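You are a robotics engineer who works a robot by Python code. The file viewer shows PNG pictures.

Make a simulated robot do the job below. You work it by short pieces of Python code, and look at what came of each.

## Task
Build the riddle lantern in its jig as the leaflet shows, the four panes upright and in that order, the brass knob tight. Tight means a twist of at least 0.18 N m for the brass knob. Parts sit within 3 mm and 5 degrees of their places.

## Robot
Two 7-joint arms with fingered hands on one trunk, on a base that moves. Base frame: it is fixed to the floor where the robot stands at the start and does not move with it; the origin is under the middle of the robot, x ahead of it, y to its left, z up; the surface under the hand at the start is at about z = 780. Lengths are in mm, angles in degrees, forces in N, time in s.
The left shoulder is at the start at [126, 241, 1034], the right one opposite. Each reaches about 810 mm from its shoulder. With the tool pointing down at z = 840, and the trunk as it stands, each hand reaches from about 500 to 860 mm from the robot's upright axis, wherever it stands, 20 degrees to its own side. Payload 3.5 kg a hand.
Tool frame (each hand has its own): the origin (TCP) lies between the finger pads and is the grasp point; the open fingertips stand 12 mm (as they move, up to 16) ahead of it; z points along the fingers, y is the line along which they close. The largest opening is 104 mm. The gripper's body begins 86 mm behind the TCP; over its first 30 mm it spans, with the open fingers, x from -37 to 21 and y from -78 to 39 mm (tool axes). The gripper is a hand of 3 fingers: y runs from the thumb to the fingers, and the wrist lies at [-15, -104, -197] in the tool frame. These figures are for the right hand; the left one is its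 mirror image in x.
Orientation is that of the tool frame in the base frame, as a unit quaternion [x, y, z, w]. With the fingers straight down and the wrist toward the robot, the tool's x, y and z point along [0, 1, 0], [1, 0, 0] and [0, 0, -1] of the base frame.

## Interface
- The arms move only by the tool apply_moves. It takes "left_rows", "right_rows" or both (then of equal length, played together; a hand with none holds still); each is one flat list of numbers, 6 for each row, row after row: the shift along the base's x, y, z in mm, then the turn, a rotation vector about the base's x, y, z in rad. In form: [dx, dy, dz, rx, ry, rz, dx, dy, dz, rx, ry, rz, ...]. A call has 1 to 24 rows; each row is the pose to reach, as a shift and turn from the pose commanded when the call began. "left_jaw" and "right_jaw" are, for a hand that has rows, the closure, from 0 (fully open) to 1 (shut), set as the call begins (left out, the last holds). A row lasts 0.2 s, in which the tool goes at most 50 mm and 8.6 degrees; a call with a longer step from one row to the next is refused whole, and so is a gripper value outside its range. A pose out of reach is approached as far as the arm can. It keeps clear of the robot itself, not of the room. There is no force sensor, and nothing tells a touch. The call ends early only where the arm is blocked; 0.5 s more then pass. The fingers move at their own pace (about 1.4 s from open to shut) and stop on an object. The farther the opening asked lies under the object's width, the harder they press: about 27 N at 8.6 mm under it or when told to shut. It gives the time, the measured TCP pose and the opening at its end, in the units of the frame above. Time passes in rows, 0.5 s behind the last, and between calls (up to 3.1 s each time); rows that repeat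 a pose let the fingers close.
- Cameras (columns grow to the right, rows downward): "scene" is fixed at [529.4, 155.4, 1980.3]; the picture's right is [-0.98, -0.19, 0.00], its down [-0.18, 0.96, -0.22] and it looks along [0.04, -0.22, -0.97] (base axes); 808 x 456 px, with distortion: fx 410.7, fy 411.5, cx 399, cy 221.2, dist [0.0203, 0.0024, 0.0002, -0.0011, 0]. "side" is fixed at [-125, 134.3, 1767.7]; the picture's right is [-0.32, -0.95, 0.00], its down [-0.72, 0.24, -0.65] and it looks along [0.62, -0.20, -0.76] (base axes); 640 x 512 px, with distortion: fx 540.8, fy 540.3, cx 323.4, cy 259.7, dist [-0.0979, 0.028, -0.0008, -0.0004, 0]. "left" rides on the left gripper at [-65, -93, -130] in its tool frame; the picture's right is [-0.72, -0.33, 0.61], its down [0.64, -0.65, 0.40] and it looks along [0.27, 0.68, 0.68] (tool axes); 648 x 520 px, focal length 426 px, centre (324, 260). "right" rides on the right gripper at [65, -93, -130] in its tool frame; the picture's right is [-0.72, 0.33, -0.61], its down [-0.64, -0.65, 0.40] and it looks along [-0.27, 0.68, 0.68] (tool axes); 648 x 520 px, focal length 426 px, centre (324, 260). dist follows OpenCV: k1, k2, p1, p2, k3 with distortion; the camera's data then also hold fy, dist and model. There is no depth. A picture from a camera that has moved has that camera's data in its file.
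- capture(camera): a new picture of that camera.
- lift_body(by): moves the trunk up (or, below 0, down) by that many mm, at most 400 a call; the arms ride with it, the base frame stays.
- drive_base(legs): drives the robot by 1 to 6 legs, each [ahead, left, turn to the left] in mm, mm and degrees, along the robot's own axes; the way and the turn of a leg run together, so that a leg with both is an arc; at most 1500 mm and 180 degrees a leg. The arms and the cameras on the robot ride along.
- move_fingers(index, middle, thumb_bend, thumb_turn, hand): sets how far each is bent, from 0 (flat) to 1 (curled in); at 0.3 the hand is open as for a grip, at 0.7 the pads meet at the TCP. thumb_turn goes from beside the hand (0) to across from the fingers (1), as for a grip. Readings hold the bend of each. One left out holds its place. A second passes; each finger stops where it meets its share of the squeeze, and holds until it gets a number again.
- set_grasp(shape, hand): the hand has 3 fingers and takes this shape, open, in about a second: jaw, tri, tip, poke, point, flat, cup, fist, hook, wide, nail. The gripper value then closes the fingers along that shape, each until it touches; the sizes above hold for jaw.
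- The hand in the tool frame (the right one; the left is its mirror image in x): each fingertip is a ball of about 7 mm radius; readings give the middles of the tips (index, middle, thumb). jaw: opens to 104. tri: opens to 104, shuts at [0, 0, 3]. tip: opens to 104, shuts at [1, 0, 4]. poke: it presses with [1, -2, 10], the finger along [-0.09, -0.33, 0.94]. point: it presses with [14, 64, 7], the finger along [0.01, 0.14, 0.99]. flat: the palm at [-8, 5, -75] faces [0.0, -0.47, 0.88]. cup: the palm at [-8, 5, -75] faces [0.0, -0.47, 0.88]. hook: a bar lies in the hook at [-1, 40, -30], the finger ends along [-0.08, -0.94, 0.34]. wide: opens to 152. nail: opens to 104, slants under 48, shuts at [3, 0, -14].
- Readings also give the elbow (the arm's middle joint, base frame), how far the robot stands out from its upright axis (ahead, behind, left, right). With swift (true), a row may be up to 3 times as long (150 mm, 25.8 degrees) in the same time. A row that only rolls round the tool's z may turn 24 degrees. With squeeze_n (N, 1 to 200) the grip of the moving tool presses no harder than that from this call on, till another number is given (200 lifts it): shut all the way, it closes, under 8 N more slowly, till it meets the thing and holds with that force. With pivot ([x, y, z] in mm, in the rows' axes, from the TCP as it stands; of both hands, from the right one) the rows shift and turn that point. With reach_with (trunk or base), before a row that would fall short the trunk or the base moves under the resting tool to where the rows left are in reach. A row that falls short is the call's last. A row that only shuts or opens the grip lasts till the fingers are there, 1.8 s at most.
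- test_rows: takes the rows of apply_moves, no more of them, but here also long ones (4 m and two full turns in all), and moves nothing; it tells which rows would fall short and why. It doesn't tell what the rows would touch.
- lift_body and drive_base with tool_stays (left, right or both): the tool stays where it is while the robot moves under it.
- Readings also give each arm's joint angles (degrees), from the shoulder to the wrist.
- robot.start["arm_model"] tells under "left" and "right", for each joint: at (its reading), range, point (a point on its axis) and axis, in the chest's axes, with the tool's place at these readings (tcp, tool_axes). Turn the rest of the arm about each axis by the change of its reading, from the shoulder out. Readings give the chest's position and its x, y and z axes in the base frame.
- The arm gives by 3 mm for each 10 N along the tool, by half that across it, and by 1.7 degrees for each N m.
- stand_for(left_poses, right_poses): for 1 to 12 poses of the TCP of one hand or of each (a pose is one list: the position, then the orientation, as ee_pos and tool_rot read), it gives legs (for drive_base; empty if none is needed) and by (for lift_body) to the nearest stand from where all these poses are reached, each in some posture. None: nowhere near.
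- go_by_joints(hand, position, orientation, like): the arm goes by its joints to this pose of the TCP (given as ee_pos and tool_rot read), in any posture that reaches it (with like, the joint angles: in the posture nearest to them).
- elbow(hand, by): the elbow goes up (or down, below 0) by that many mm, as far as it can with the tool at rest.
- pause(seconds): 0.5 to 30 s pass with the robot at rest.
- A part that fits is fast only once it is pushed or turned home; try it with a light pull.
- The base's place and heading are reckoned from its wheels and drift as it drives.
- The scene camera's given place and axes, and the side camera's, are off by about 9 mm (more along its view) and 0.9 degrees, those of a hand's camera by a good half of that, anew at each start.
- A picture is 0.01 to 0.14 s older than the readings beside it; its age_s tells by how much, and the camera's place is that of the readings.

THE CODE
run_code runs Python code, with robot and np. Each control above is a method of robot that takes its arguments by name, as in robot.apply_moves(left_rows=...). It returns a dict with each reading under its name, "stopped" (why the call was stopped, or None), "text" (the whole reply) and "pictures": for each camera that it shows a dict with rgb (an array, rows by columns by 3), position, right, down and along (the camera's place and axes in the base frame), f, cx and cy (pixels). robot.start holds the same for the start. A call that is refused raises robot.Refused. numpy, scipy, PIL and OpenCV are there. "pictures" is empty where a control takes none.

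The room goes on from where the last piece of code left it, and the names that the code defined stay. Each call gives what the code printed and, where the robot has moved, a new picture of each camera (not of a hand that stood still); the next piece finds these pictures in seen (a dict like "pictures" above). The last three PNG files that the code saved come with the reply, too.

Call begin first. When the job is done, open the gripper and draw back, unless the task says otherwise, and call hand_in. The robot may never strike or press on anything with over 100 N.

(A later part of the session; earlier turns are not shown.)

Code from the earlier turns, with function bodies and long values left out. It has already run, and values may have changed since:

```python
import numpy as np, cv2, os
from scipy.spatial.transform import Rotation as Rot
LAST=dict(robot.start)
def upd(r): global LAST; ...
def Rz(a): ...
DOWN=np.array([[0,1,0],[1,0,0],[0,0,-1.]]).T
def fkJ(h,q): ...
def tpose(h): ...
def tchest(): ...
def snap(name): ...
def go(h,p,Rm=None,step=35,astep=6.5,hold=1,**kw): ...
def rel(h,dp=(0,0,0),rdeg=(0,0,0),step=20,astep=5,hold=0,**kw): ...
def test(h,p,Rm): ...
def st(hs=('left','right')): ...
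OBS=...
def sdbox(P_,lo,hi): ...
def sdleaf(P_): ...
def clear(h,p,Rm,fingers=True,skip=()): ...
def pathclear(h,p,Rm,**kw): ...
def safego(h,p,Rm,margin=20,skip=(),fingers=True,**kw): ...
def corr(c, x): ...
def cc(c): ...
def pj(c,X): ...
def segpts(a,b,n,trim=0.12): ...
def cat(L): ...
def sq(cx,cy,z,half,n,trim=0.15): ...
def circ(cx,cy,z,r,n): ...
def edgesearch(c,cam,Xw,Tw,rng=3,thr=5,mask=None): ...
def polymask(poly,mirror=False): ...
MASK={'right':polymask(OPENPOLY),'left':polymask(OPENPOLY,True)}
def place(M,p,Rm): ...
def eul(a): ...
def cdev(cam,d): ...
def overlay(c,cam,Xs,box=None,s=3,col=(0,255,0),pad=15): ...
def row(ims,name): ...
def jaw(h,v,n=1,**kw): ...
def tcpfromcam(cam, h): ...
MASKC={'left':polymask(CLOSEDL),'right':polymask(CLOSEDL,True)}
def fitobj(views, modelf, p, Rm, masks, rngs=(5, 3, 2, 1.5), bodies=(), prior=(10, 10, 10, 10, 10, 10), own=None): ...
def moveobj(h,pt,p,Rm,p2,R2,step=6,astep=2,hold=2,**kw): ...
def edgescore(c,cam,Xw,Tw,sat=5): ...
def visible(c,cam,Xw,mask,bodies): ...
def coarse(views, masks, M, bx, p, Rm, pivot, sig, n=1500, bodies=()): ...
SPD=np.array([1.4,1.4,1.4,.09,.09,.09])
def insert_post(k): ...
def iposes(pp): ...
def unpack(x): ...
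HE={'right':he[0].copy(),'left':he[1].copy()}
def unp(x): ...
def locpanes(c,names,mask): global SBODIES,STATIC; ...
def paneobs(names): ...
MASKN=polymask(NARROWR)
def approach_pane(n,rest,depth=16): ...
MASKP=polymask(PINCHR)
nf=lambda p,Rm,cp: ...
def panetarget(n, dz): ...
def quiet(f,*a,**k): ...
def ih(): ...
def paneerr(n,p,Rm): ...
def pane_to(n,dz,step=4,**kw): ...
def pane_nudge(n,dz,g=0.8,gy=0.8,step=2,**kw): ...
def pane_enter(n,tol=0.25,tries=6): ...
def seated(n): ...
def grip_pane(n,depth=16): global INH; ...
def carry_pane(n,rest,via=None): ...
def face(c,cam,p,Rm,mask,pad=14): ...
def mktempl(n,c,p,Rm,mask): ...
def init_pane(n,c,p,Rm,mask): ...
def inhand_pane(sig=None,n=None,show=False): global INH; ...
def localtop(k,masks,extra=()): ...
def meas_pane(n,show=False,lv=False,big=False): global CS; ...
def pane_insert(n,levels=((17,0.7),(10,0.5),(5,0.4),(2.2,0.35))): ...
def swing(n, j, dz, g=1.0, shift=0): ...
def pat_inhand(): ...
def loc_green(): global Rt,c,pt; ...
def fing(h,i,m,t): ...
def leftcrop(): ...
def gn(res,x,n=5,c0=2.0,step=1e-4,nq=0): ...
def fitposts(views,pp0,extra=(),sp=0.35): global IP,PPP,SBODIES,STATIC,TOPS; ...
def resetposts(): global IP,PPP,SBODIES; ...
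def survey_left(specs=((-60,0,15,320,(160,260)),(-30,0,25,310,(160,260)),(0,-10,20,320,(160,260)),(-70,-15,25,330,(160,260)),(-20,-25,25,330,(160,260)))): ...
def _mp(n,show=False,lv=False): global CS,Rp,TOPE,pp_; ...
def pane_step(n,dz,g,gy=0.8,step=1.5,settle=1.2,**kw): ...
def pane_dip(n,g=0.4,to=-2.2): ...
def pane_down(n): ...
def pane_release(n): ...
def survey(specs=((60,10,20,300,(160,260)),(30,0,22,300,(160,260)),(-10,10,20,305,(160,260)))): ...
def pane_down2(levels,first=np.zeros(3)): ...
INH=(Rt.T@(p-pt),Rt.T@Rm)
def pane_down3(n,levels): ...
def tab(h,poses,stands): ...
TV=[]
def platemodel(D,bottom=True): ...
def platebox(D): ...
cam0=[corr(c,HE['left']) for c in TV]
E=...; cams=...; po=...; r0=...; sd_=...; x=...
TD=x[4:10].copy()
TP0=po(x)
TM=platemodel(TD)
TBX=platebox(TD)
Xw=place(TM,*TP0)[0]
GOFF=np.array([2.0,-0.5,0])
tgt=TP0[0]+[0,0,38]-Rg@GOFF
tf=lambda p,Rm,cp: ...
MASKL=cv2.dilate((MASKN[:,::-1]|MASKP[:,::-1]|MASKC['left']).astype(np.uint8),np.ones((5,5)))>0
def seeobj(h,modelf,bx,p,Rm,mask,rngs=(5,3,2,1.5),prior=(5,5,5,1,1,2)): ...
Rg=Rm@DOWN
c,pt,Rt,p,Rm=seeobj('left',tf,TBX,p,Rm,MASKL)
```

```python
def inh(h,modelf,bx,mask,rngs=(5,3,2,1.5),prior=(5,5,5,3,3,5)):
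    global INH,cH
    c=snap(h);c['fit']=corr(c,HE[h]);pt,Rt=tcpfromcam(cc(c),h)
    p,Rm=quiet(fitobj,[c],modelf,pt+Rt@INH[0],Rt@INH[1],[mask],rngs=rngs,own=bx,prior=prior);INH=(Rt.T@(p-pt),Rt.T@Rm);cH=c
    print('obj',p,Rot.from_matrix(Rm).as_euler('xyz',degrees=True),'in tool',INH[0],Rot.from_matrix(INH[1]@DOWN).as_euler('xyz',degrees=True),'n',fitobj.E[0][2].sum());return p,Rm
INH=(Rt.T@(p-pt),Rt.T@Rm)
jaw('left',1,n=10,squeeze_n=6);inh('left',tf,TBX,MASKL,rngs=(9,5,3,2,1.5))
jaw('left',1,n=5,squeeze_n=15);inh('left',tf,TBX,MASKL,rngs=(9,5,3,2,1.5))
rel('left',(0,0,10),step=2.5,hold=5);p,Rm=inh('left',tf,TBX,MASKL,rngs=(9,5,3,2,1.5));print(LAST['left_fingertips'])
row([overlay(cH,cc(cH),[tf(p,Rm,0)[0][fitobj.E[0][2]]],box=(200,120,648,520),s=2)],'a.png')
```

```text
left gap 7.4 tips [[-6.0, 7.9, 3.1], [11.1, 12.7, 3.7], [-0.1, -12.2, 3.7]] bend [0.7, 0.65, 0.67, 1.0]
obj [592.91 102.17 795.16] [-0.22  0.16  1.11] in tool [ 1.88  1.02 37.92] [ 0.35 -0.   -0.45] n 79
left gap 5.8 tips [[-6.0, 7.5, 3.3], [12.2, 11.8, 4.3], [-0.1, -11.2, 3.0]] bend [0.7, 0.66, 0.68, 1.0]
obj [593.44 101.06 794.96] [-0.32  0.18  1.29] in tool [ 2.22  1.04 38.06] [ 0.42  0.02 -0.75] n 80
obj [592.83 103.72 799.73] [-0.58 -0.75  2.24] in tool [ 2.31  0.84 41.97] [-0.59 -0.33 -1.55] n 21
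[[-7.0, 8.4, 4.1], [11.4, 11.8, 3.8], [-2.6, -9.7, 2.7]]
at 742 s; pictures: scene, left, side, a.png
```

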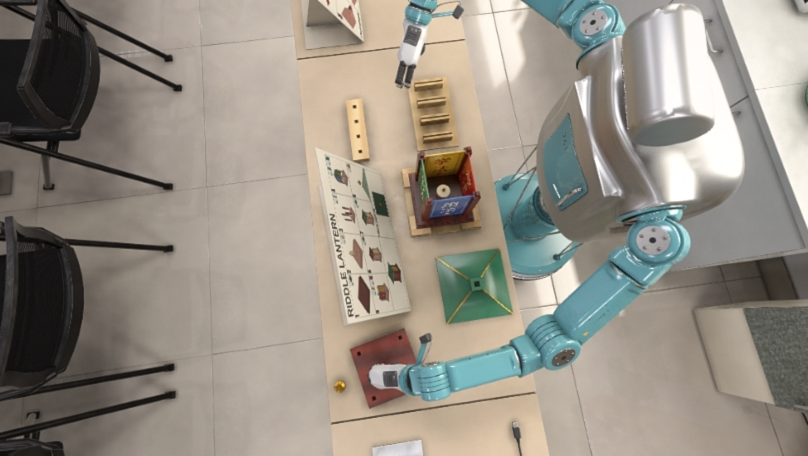

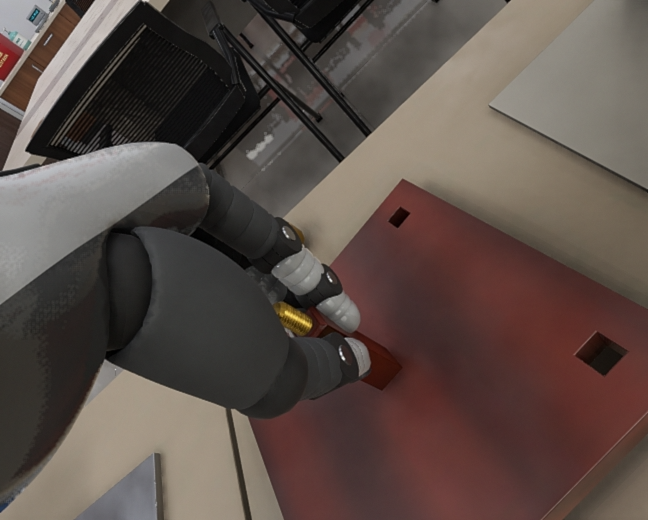

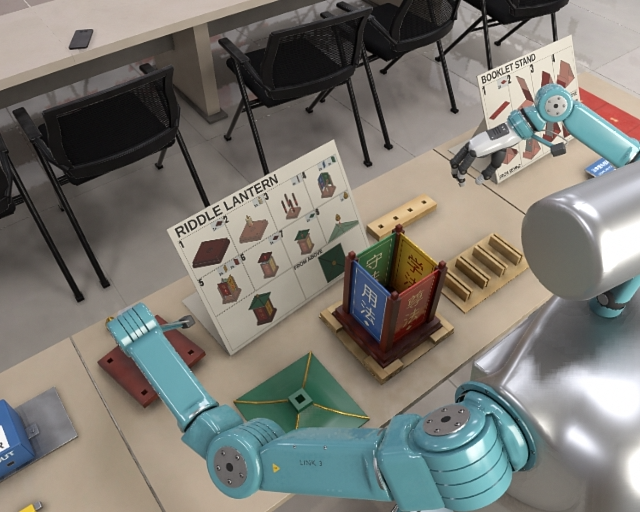

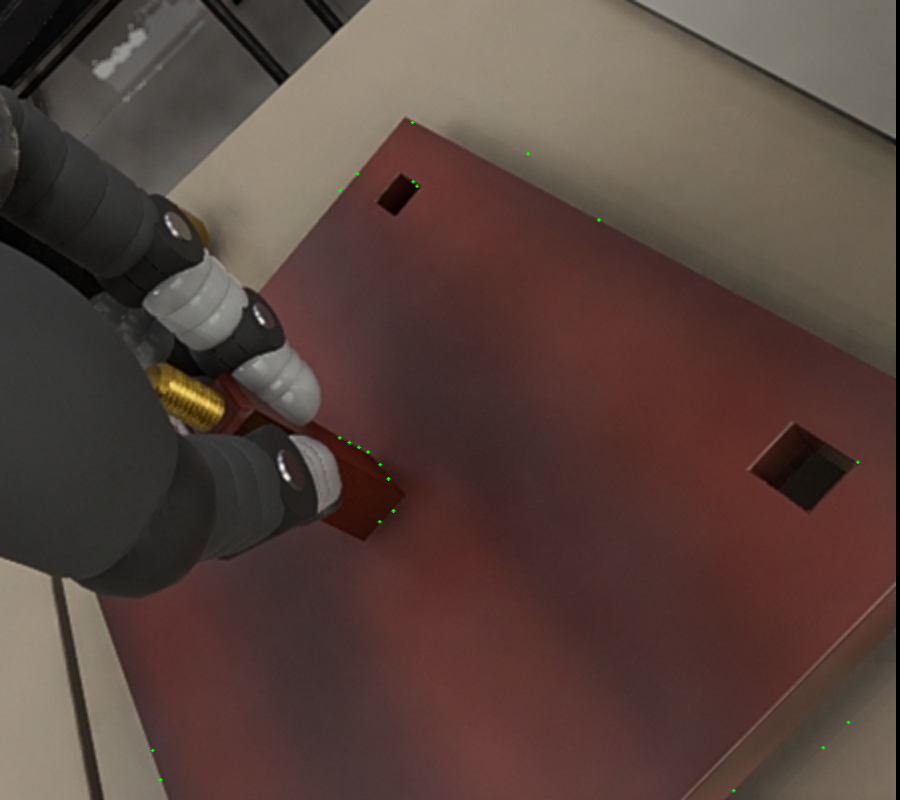

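```python
c=snap('left');c['fit']=corr(c,HE['left']);pt,Rt=tcpfromcam(cc(c),'left')
p,Rm=coarse([c],[MASKL],TM,TBX,pt+Rt@[2,1,38],Rt@DOWN.T@Rz(16),pt,(1.5,1.5,1.5,2,2,3),n=3000)
INH=(Rt.T@(p-pt),Rt.T@Rm);p,Rm=inh('left',tf,TBX,MASKL)
for k in range(2):
    upd(robot.pause(seconds=1.5));p,Rm=inh('left',tf,TBX,MASKL);print(LAST['left_fingertips'],LAST['left_bend'])
row([overlay(cH,cc(cH),[tf(p,Rm,0)[0][fitobj.E[0][2]]],box=(200,120,648,520),s=2),cv2.resize(cH['rgb'][240:420,240:420],None,fx=4,fy=4,interpolation=cv2.INTER_CUBIC)],'a.png')
```

```text
coarse [-0.04 -0.37 -1.92 -1.74  4.66 -2.84] score 0.79 from 0.26
obj [589.97 101.74 803.48] [ 0.1   6.03 13.45] in tool [ 0.34 -2.03 38.21] [  6.14   0.38 -12.76] n 87
obj [590.21 102.17 803.28] [ 0.25  5.59 12.69] in tool [ 0.81 -1.85 38.39] [  5.69   0.52 -11.99] n 87
[[-7.0, 8.4, 4.1], [11.4, 11.8, 3.8], [-0.9, -10.5, 2.7]] [0.7, 0.66, 0.68, 1.0]
obj [587.91 102.21 812.92] [ 5.94  8.78 13.48] in tool [ 0.9  -4.08 28.73] [  8.94   6.18 -11.89] n 22
[[-5.6, 3.1, 2.2], [13.1, 12.1, 3.3], [0.7, -8.9, 2.1]] [0.72, 0.66, 0.68, 1.0]
at 745 s; pictures: scene, side, a.png
```

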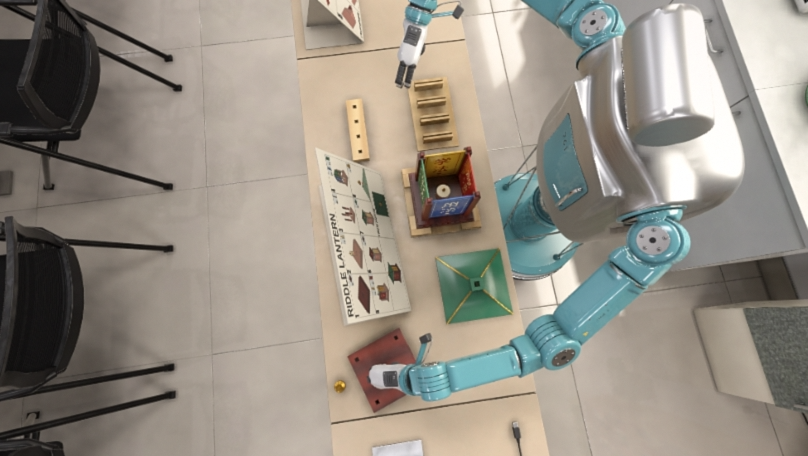

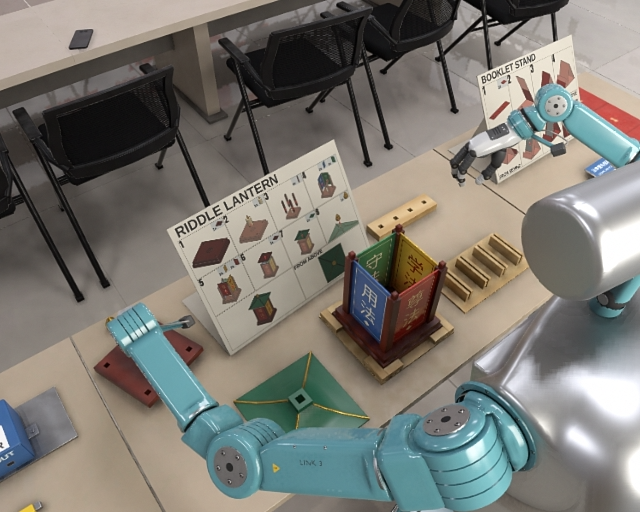

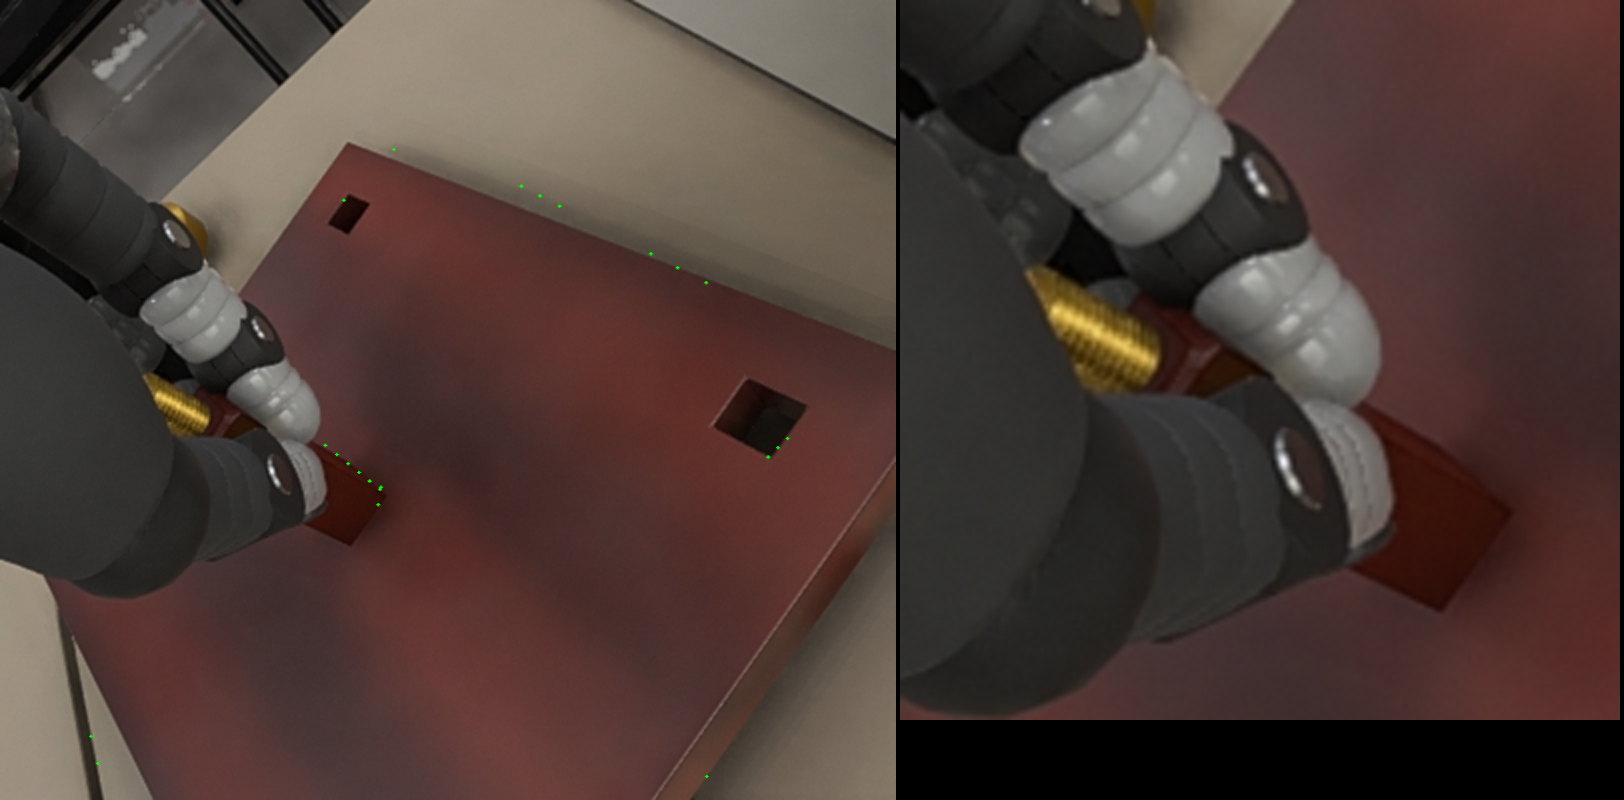

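```python
rel('left',(0,0,-10.2),step=2,hold=2)
jaw('left',0.52,n=4)
c=snap('left');c['fit']=corr(c,HE['left']);pt,Rt=tcpfromcam(cc(c),'left')
best=None
for y0 in (10,20,30):
    p,Rm=coarse([c],[MASKL],TM,TBX,np.array([591,102,795.1]),Rz(y0),np.array([591,102,795.1]),(2,2,.3,.1,.1,4),n=1500)
    s=edgescore(c,cc(c),*place(TM,p,Rm))
    if best is None or s>best[0]: best=(s,p,Rm)
INH=(Rt.T@(best[1]-pt),Rt.T@best[2]);p,Rm=inh('left',tf,TBX,MASKL,prior=(5,5,5,.3,.3,5));TP0=(p,Rm)
row([overlay(cH,cc(cH),[tf(p,Rm,0)[0][fitobj.E[0][2]]],box=(200,120,648,520),s=2)],'a.png')
```

```text
left gap 48.6 tips [[-6.4, 32.5, 4.0], [11.1, 31.5, 4.0], [-0.2, -32.5, 3.0]] bend [0.51, 0.51, 0.52, 1.0]
 coarse [ 4.63  1.59  0.45  0.02 -0.16 11.49] score 0.83 from 0.14
 coarse [ 5.25  1.17 -0.17  0.28  0.05  1.62] score 0.95 from 0.28
 coarse [ 5.04  0.94  0.22 -0.12  0.08 -8.6 ] score 0.91 from 0.20
obj [596.33 103.17 794.36] [-0.07 -0.04 21.64] in tool [ 3.9   1.88 37.54] [  0.06   0.32 -20.96] n 92
at 749 s; pictures: scene, left, side, a.png
```

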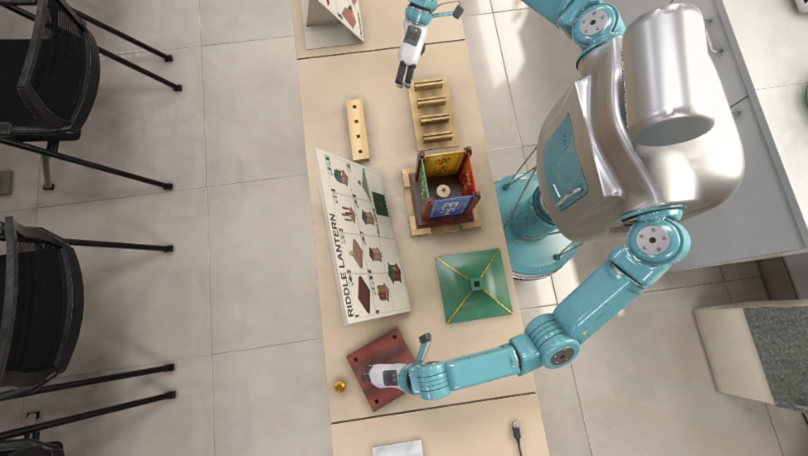

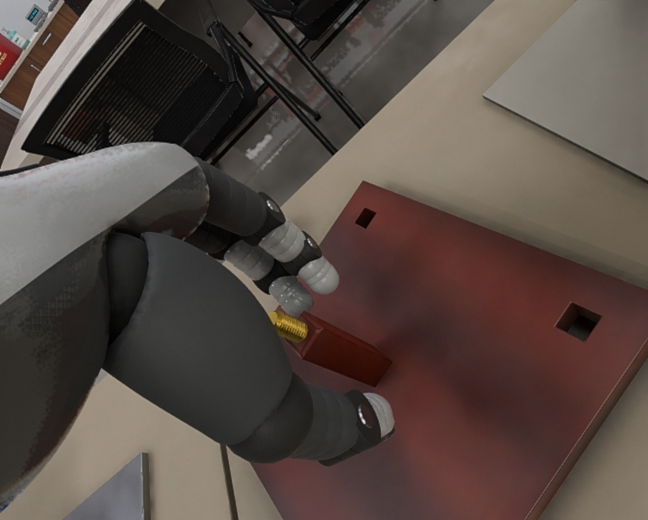

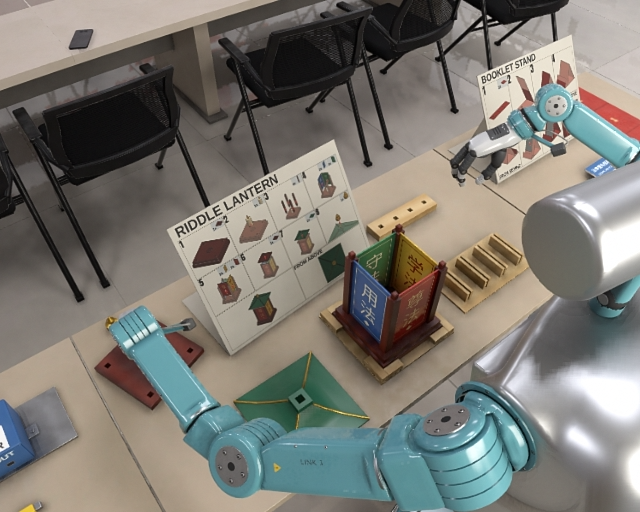

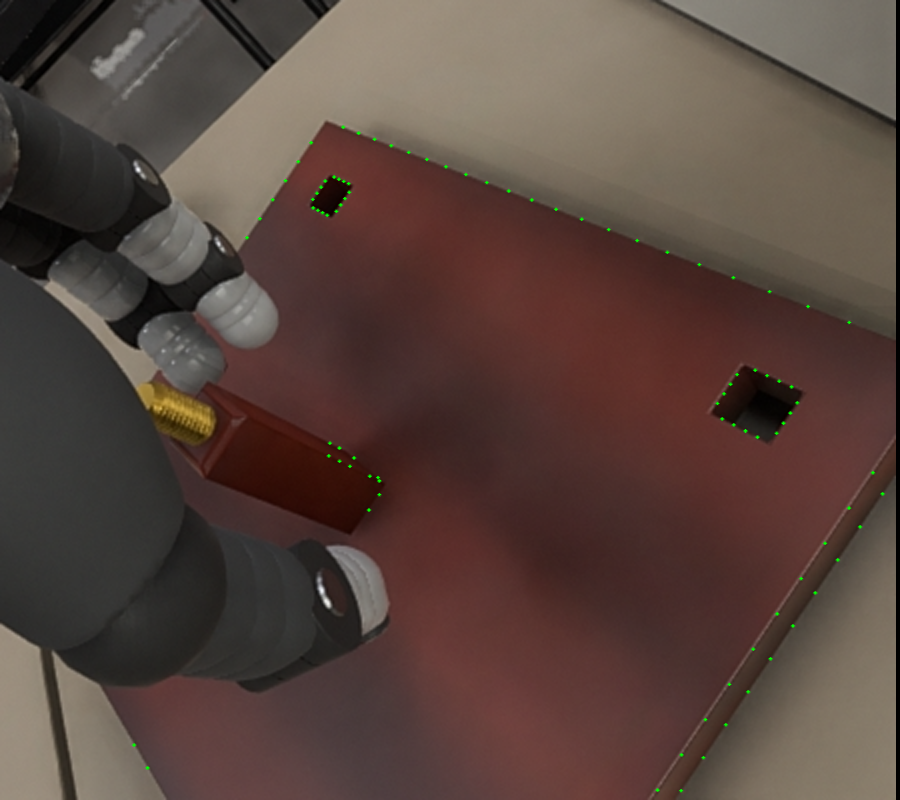

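```python
def sideg(yaw,t):
    t=np.radians(t);return Rz(yaw)@np.array([[-np.sin(t),0,-np.cos(t)],[0,1,0],[np.cos(t),0,-np.sin(t)]]).T
poses=[]
for t in (20,30,40): poses+=[('pick%d'%t,[596,103,828],sideg(21.6,t)),('place%d'%t,[374,-351,1040],sideg(-89.4,t)),('mid%d'%t,[400,-100,1100],sideg(-45,t))]
tab('left',poses,[(-66,-342,0.3,l) for l in (60,120,180,250)])
rel('left',(0,0,70),step=12)
for t in (25,30,35):
    Rg=sideg(21.6,t);print(t,clear('left',[596,103,828],Rg,skip=('top',)),clear('left',[596,103,828],Rg,skip=('top','table')),test('left',[596,103,828],Rg)[:200])
```

```text
(-66, -342, 0.3, 60) pick20:m21/q4=83 place20:m1/q4=143 mid20:X101 pick30:m25/q4=84 place30:m2/q4=142 mid30:X66 pick40:m29/q4=82 place40:m4/q4=140 mid40:X28
(-66, -342, 0.3, 120) pick20:m21/q4=64 place20:m7/q4=137 mid20:X86 pick30:m23/q4=67 place30:m7/q4=137 mid30:X67 pick40:m28/q4=66 place40:m7/q4=137 mid40:X39
(-66, -342, 0.3, 180) pick20:m19/q4=36 place20:m15/q4=129 mid20:X42 pick30:m16/q4=43 place30:m13/q4=131 mid30:X43 pick40:m26/q4=44 place40:m12/q4=132 mid40:X29
(-66, -342, 0.3, 250) pick20:X306 place20:m27/q4=117 mid20:m5/q4=139 pick30:X126 place30:m23/q4=121 mid30:m3/q4=141 pick40:X76 place40:m21/q4=123 mid40:m2/q4=142
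25 (np.float64(15.0), 'roof') (np.float64(15.0), 'roof') every row is in reach
left fingertips at the last pose, as now bent (base frame): [[515.0, 317.0, 832.0], [510.0, 312.0, 816.0], [555.0, 265.0, 827.0]]
30 (np.float64(12.6), 'leaf') (np.float64(12.6), 'leaf') every row is in reach
left fingertips at the last pose, as now bent (base frame): [[516.0, 317.0, 831.0], [509.0, 311.0, 816.0], [555.0, 265.0, 826.0]]
35 (np.float64(7.5), 'leaf') (np.float64(7.5), 'leaf') every row is in reach
left fingertips at the last pose, as now bent (base frame): [[516.0, 317.0, 831.0], [508.0, 311.0, 817.0], [554.0, 265.0, 826.0]]
at 750 s; pictures: scene, left, side
```

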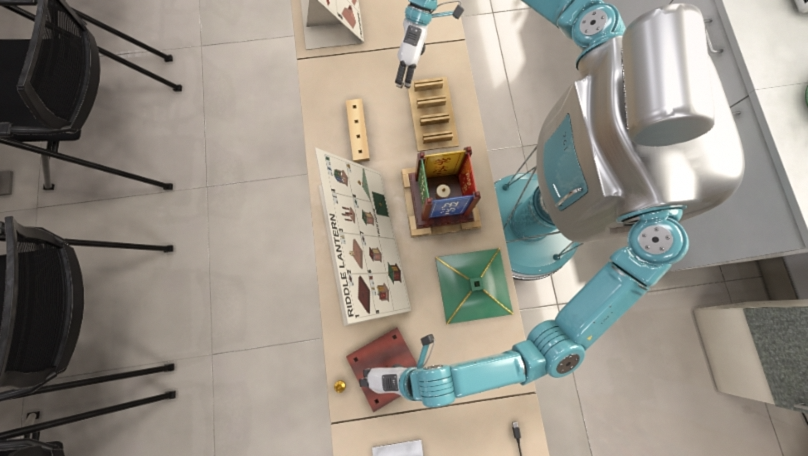

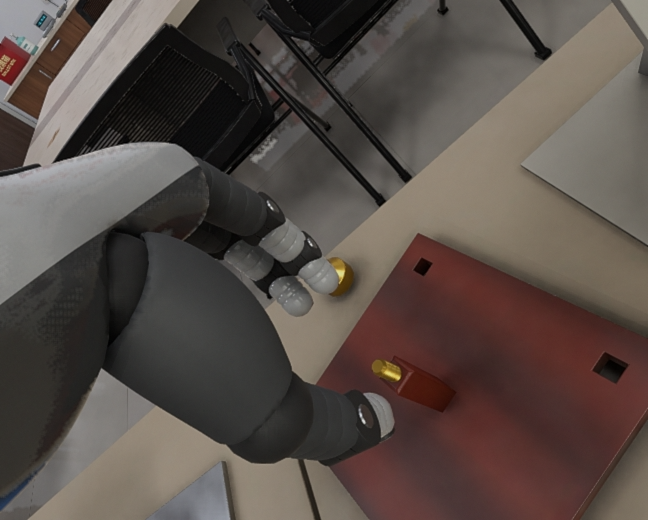

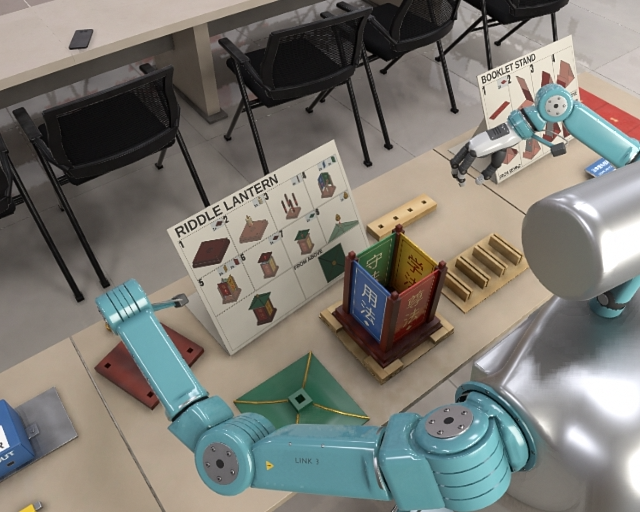

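```python
TILT=27;GO2=np.array([2.0,-0.4,3.3])
def platetgt(p,Rm): Rg=sideg(Rot.from_matrix(Rm).as_euler('xyz',degrees=True)[2],TILT);return p+[0,0,35]-Rg@GO2,Rg
tgt,Rg=platetgt(*TP0)
print(safego('left',[590,115,980],tpose('left')[1]),pathclear('left',tgt+[-10,10,140],Rg))
print(safego('left',tgt+[-10,10,140],Rg,margin=15));st()
print(safego('left',tgt+[0,0,65],Rg,margin=10,skip=('top',),step=15,hold=2));st()
c,pt,Rt,p,Rm=seeobj('left',tf,TBX,*TP0,MASKL,rngs=(7,5,3,2,1.5),prior=(5,5,5,.3,.3,2));print(p,Rot.from_matrix(Rm).as_euler('xyz',degrees=True))
row([overlay(c,cc(c),[tf(p,Rm,0)[0][fitobj.E[0][2]],np.array(LAST['left_fingertips'])@Rt.T+pt],box=(100,120,648,520),s=2)],'a.png')
```

```text
too close (np.float64(12.2), 'top') [590 115 980]
False (np.float64(12.2), 'top')
too close (np.float64(12.2), 'top') [584.29 112.79 972.64]
False
left T [593.47  99.61 903.1 ] rpy [-0.19 -0.13  0.68] gap 48.6 q [62.2, 40.2, -23.0, 62.6, 45.9, -70.4, -1.5] elb [ 217.52   83.59 1035.9 ]
right T [ 438.66 -620.63 1012.3 ] rpy [ -0.17 -10.05  60.23] gap 26.9 q [59.8, 64.4, -33.1, 104.1, 101.4, -71.5, -29.8] elb [ 146.94 -849.12 1086.9 ]
True
left T [594.27 103.24 896.9 ] rpy [-63.14  -0.16 111.6 ] gap 49.1 q [40.1, 11.9, -8.2, 77.8, -47.4, -75.9, 138.2] elb [188.46 -47.28 922.  ]
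right T [ 438.62 -620.72 1012.3 ] rpy [ -0.17 -10.05  60.23] gap 26.9 q [59.8, 64.4, -33.1, 104.1, 101.4, -71.4, -29.8] elb [ 146.94 -849.12 1086.9 ]
 fit n [np.int64(22)] inl 15 sd [1.85 4.65 0.56 0.29 0.35 0.19]
[595.45 102.86 793.16] [-0.13 -0.58 21.66]
at 755 s; pictures: scene, left, side, a.png
```

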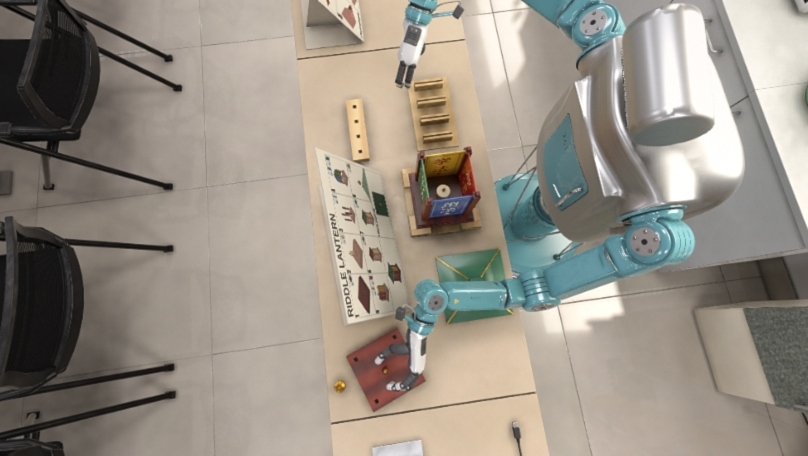

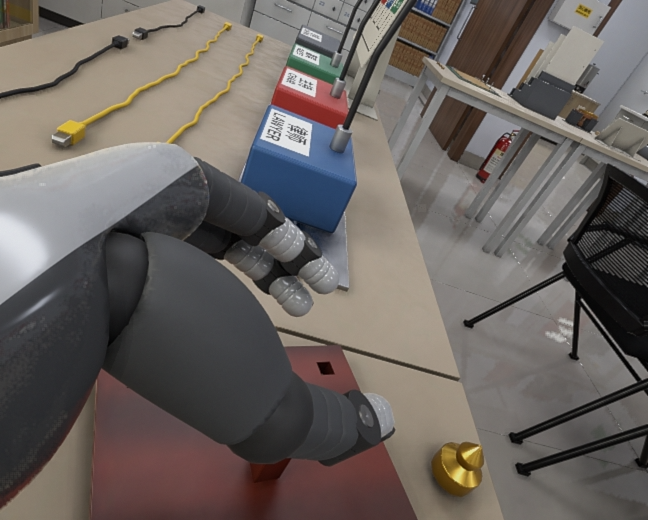

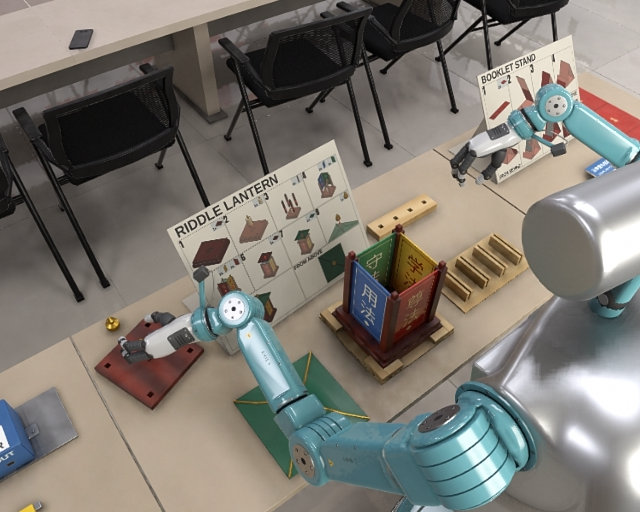

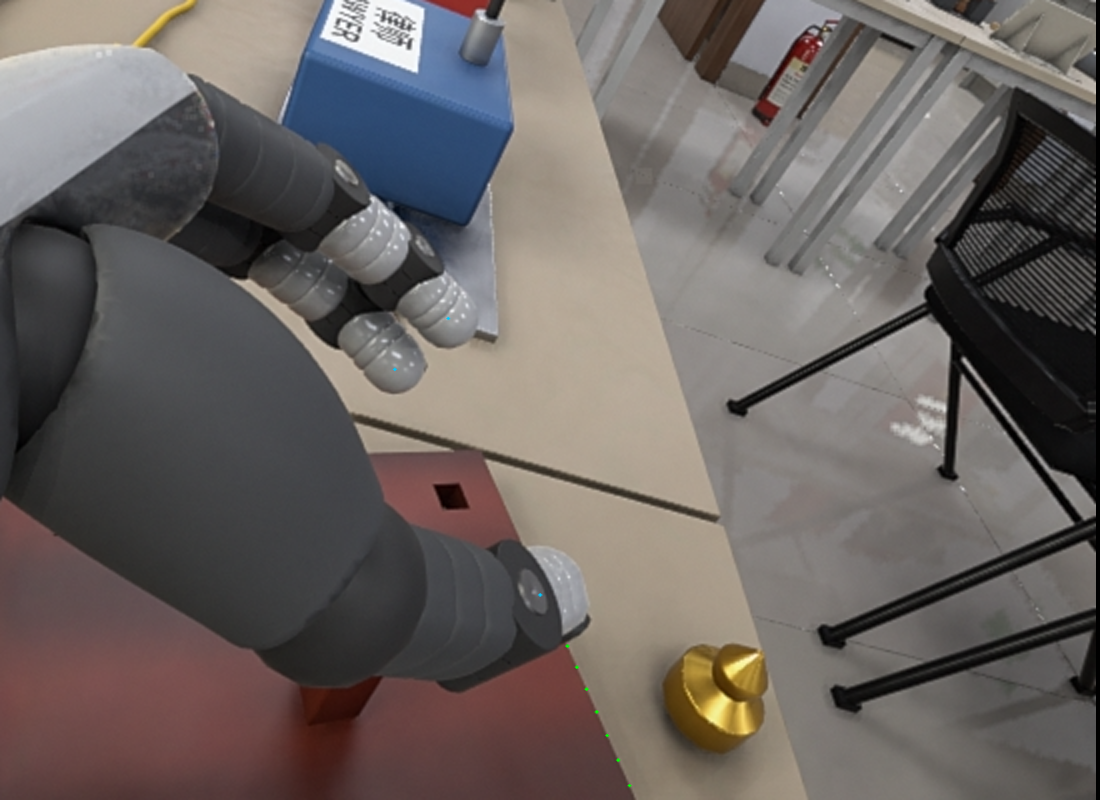

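```python
upd(robot.elbow(hand='left',by=110));st()
print(test('left',tgt,Rg)[:300])
```

```text
left T [594.65 103.12 896.6 ] rpy [-63.22  -0.26 111.37] gap 49.1 q [61.8, 39.1, -64.3, 77.9, -6.3, -92.6, 170.4] elb [ 218.96   67.8  1015.  ]
right T [ 438.75 -620.98 1012.  ] rpy [ -0.17 -10.05  60.23] gap 26.9 q [59.9, 64.5, -33.1, 104.1, 101.5, -71.5, -29.8] elb [ 146.94 -849.12 1086.9 ]
every row is in reach
left fingertips at the last pose, as now bent (base frame): [[514.0, 316.0, 837.0], [508.0, 311.0, 822.0], [553.0, 264.0, 832.0]]
at 757 s; pictures: scene, side
```

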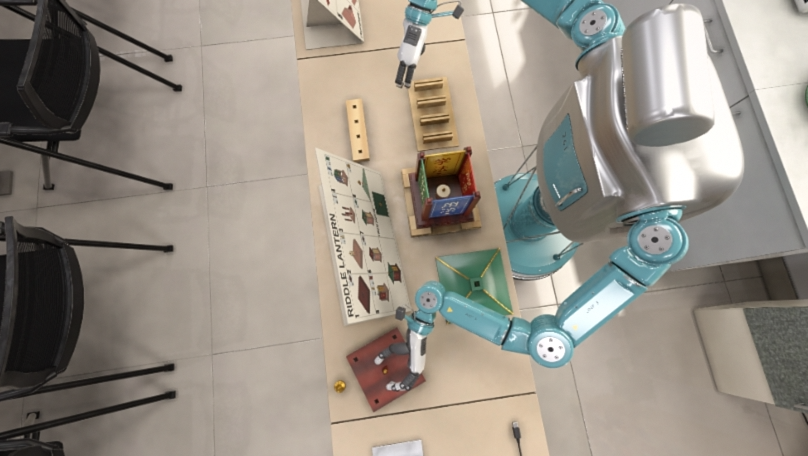

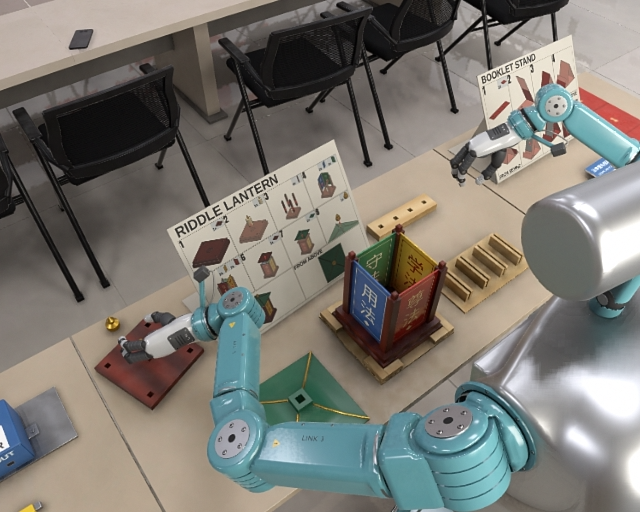

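```python
def armclear(h,skip=()):
    Cp_,Ca_=tchest();pts=fkJ(h,np.array(LAST[h+'_joint angles']))[3]@Ca_.T+Cp_
    P_=np.vstack([np.linspace(pts[1],pts[3],8),np.linspace(pts[3],pts[5],10)])
    o={k:(sdbox(P_,*v)-50).min() for k,v in OBS.items() if k not in skip};o['leaf']=(sdleaf(P_)-50).min();k=min(o,key=o.get);return round(o[k]),k
MASKL45=polymask([(0,165),(60,150),(150,137),(185,145),(212,162),(275,192),(300,228),(325,250),(346,275),(340,298),(318,302),(312,322),(288,324),(272,305),(268,315),(298,370),(345,385),(378,385),(399,405),(399,440),(335,472),(290,462),(255,468),(225,447),(105,375),(75,430),(0,519)])
go('left',tgt+[0,0,30],Rg,step=10,hold=2);st();print(armclear('left'))
c,pt,Rt,p,Rm=seeobj('left',tf,TBX,*TP0,MASKL45,rngs=(5,3,2,1.5),prior=(5,5,5,.3,.3,2));print(p,Rot.from_matrix(Rm).as_euler('xyz',degrees=True))
row([overlay(c,cc(c),[tf(p,Rm,0)[0][fitobj.E[0][2]],np.array(LAST['left_fingertips'])@Rt.T+pt],box=(0,120,548,520),s=2)],'a.png')
```

```text
left T [593.04 103.03 863.8 ] rpy [-62.95   0.06 111.84] gap 49.1 q [56.8, 35.6, -59.6, 72.8, -11.3, -88.9, 170.8] elb [215.16  53.68 993.7 ]
right T [ 438.59 -620.82 1012.2 ] rpy [ -0.17 -10.05  60.23] gap 26.9 q [59.9, 64.5, -33.1, 104.2, 101.5, -71.5, -29.8] elb [ 146.94 -849.12 1086.9 ]
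(66, 'roof')
 fit n [np.int64(54)] inl 50 sd [0.05 0.11 0.13 0.07 0.07 0.07]
[594.11 104.24 796.62] [-0.6   1.08 21.34]
at 758 s; pictures: scene, left, side, a.png
```

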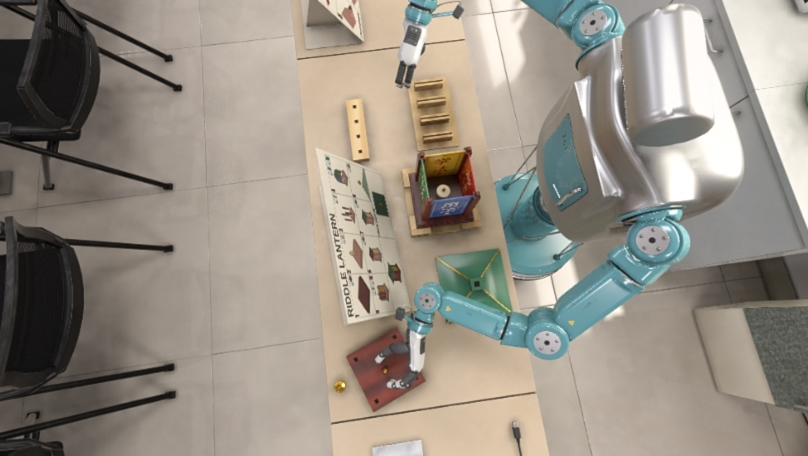

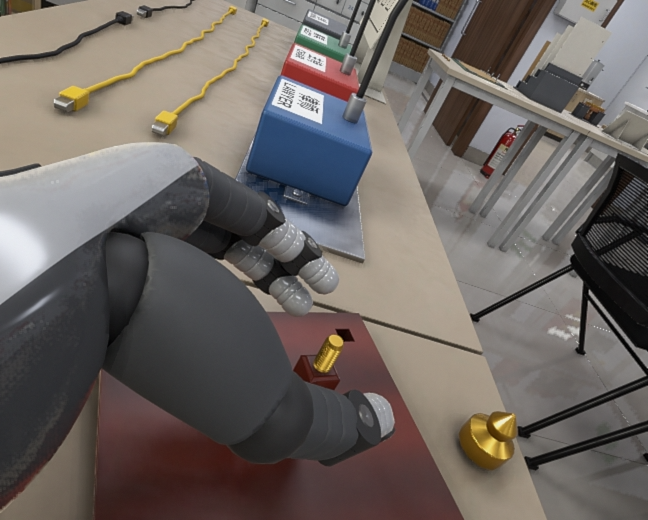

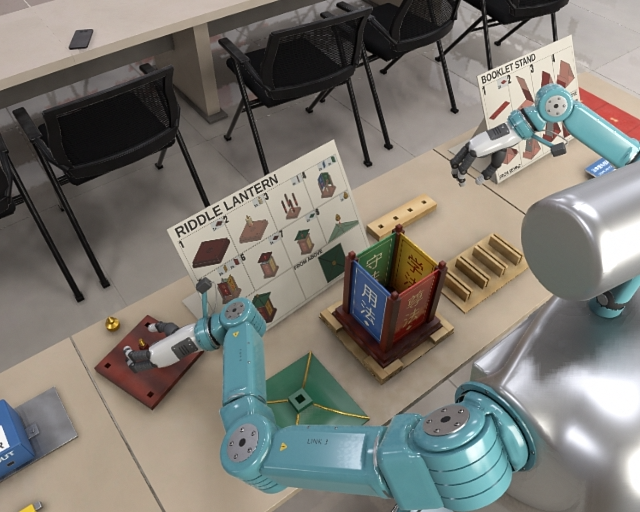

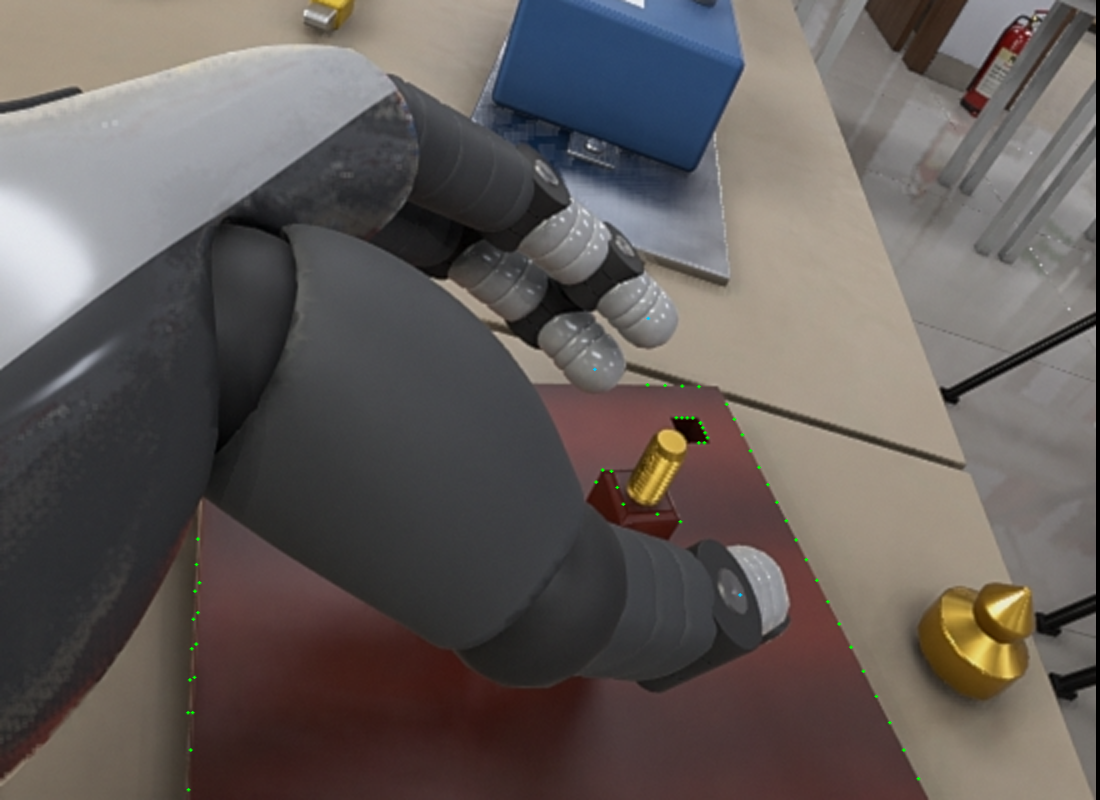

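```python
def studpts(p,Rm,cp,r=3.9):
    o=(cp-p)@Rm;a0=np.arctan2(o[1],o[0]);da=np.arccos(r/np.hypot(o[0],o[1]))
    return place(cat([segpts((r*np.cos(a),r*np.sin(a),55),(r*np.cos(a),r*np.sin(a),67),6,0.05) for a in (a0-da,a0+da)]+[circ(0,0,68.5,3.1,10)]),p,Rm)
tfs=lambda p,Rm,cp:cat([place(TM,p,Rm),studpts(p,Rm,cp)])
c,pt,Rt,p,Rm=seeobj('left',tfs,TBX,*TP0,MASKL45,rngs=(5,3,2,1.5),prior=(5,5,5,.05,.05,.3));print(p,Rot.from_matrix(Rm).as_euler('xyz',degrees=True))
moveobj('left',pt,pt,Rt,*platetgt(p,Rm),step=7);st();print(armclear('left'))
c,pt,Rt,p,Rm=seeobj('left',tfs,TBX,p,Rm,MASKL45,rngs=(5,3,2,1.5),prior=(5,5,5,.05,.05,.3));print(p,Rot.from_matrix(Rm).as_euler('xyz',degrees=True))
tips=np.array(LAST['left_fingertips'])@Rt.T+pt;print('tips in plate frame',(tips-p)@Rm)
row([overlay(c,cc(c),[tfs(p,Rm,cc(c)['position'])[0][fitobj.E[0][2]],tips],box=(0,120,548,520),s=2)],'a.png')
```

```text
fit n [np.int64(66)] inl 59 sd [0.04 0.1  0.09 0.03 0.04 0.07]
[594.3  103.62 795.1 ] [-0.08 -0.07 21.71]
left T [592.63 103.06 832.8 ] rpy [-62.92   0.15 111.79] gap 49.1 q [50.9, 30.7, -50.9, 67.4, -19.6, -84.1, 169.3] elb [204.13  33.75 962.8 ]
right T [ 438.66 -620.95 1012.2 ] rpy [ -0.17 -10.05  60.23] gap 26.9 q [59.9, 64.5, -33.0, 104.2, 101.5, -71.5, -29.8] elb [ 146.94 -849.12 1086.9 ]
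(37, 'roof')
 fit n [np.int64(84)] inl 68 sd [0.04 0.08 0.07 0.04 0.03 0.06]
[595.4  104.82 795.87] [-0.1  -0.06 21.65]
tips in plate frame [[  4.4   32.41  41.92]
 [ -3.56  31.39  26.34]
 [  0.87 -32.6   36.84]]
at 760 s; pictures: scene, left, side, a.png
```

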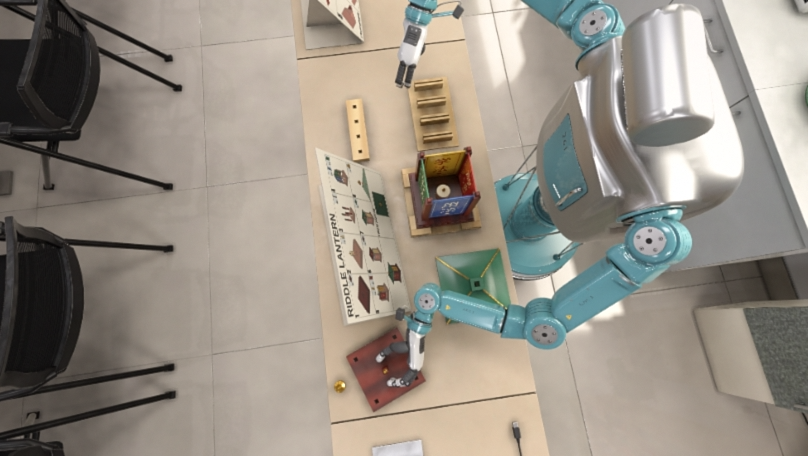

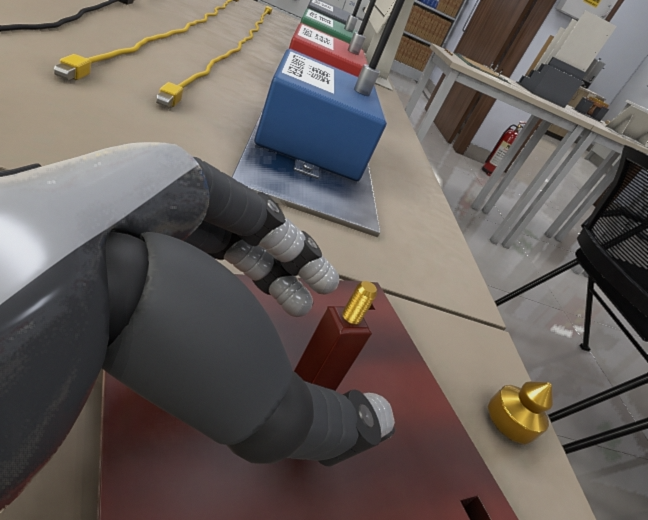

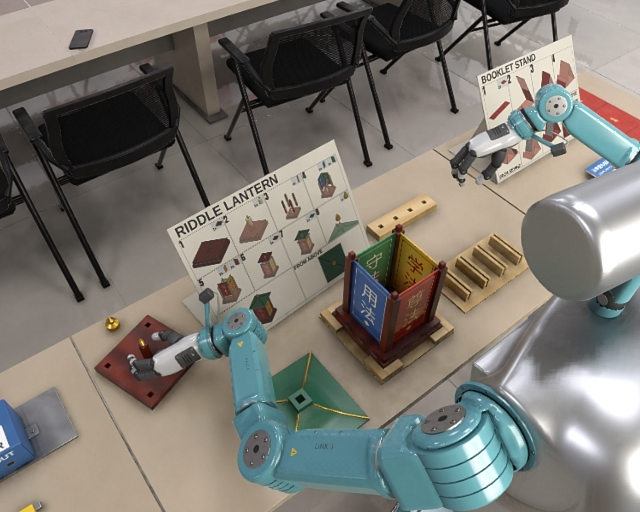

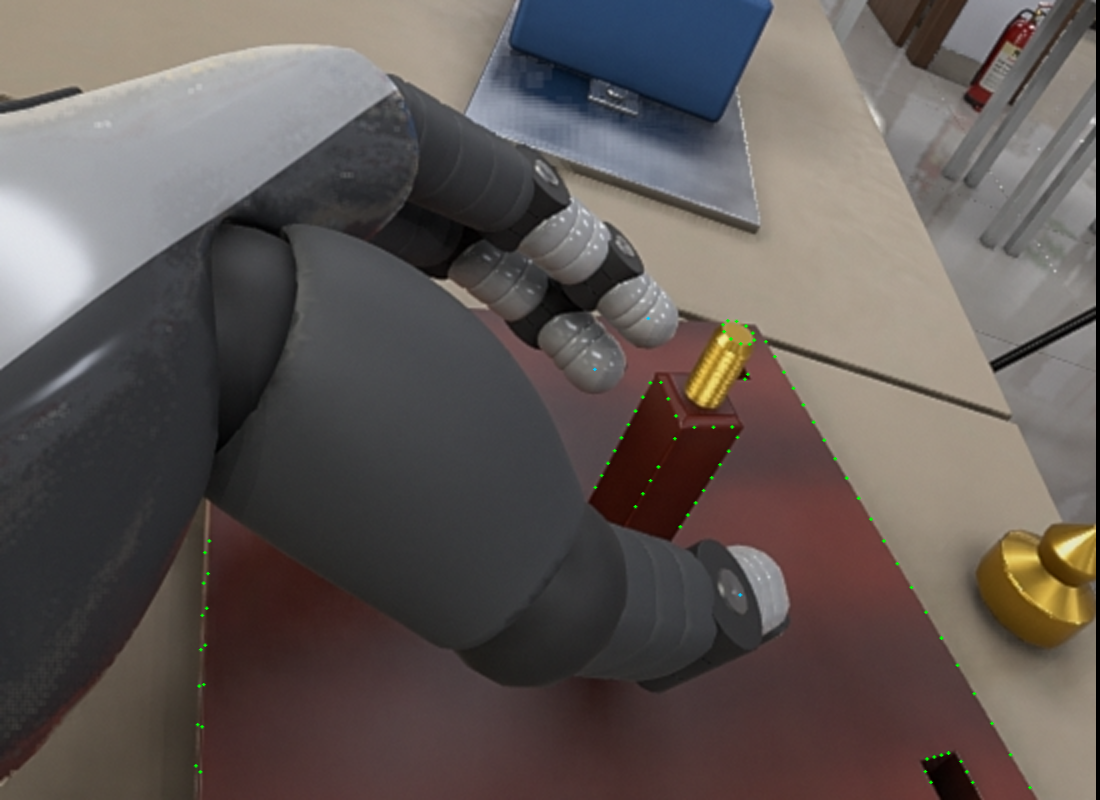

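```python
MASKLC=polymask([(0,165),(60,150),(150,137),(185,145),(212,162),(275,205),(300,228),(315,255),(345,280),(368,315),(362,338),(378,360),(374,382),(315,405),(270,425),(240,418),(105,372),(75,430),(0,519)])
INH=(Rt.T@(p-pt),Rt.T@Rm)
fing('left',0.6,0.6,0.6);fing('left',0.676,0.676,0.676)
p,Rm=inh('left',tfs,TBX,MASKLC,rngs=(7,5,3,2,1.5))
rel('left',(0,0,8),step=2,hold=4)
for k in range(3):
    p,Rm=inh('left',tfs,TBX,MASKLC,rngs=(9,5,3,2,1.5));print(LAST['left_fingertips'],LAST['left_bend'])
    if k<2: upd(robot.pause(seconds=1.5))
row([overlay(cH,cc(cH),[tfs(p,Rm,cc(cH)['position'])[0][fitobj.E[0][2]]],box=(0,120,548,520),s=2)],'a.png')
```

```text
(0.6, 0.6, 0.6) gap 26.6 [[-5.7, 19.8, 4.0], [11.4, 19.7, 4.1], [-1.7, -21.5, 3.6]] [0.6, 0.6, 0.6, 1.0]
(0.676, 0.676, 0.676) gap 10.2 [[-6.4, 10.3, 4.6], [10.4, 10.3, 4.3], [-1.7, -15.3, 4.3]] [0.67, 0.68, 0.66, 1.0]
obj [595.71 104.1  795.43] [-0.1  -0.17 21.62] in tool [33.39 -1.23 19.38] [62.82 -0.2  90.11] n 65
obj [593.62 100.99 804.23] [ 1.14  1.83 21.59] in tool [33.69 -1.86 17.28] [64.8   0.43 91.21] n 52
[[-5.8, 8.3, 2.4], [11.1, 8.9, 3.3], [2.4, -15.8, 2.3]] [0.7, 0.69, 0.67, 1.0]
obj [593.63 101.03 804.26] [ 1.13  1.77 21.54] in tool [33.65 -1.84 17.29] [64.74  0.38 91.23] n 53
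[[-5.8, 8.3, 2.4], [11.1, 8.9, 3.3], [2.4, -15.8, 2.3]] [0.7, 0.69, 0.67, 1.0]
obj [593.61 101.06 804.3 ] [ 1.07  1.79 21.5 ] in tool [33.62 -1.81 17.27] [64.75  0.32 91.19] n 52
[[-5.8, 8.3, 2.4], [11.1, 8.9, 3.3], [2.4, -15.8, 2.3]] [0.7, 0.69, 0.67, 1.0]
at 767 s; pictures: scene, left, side, a.png
```

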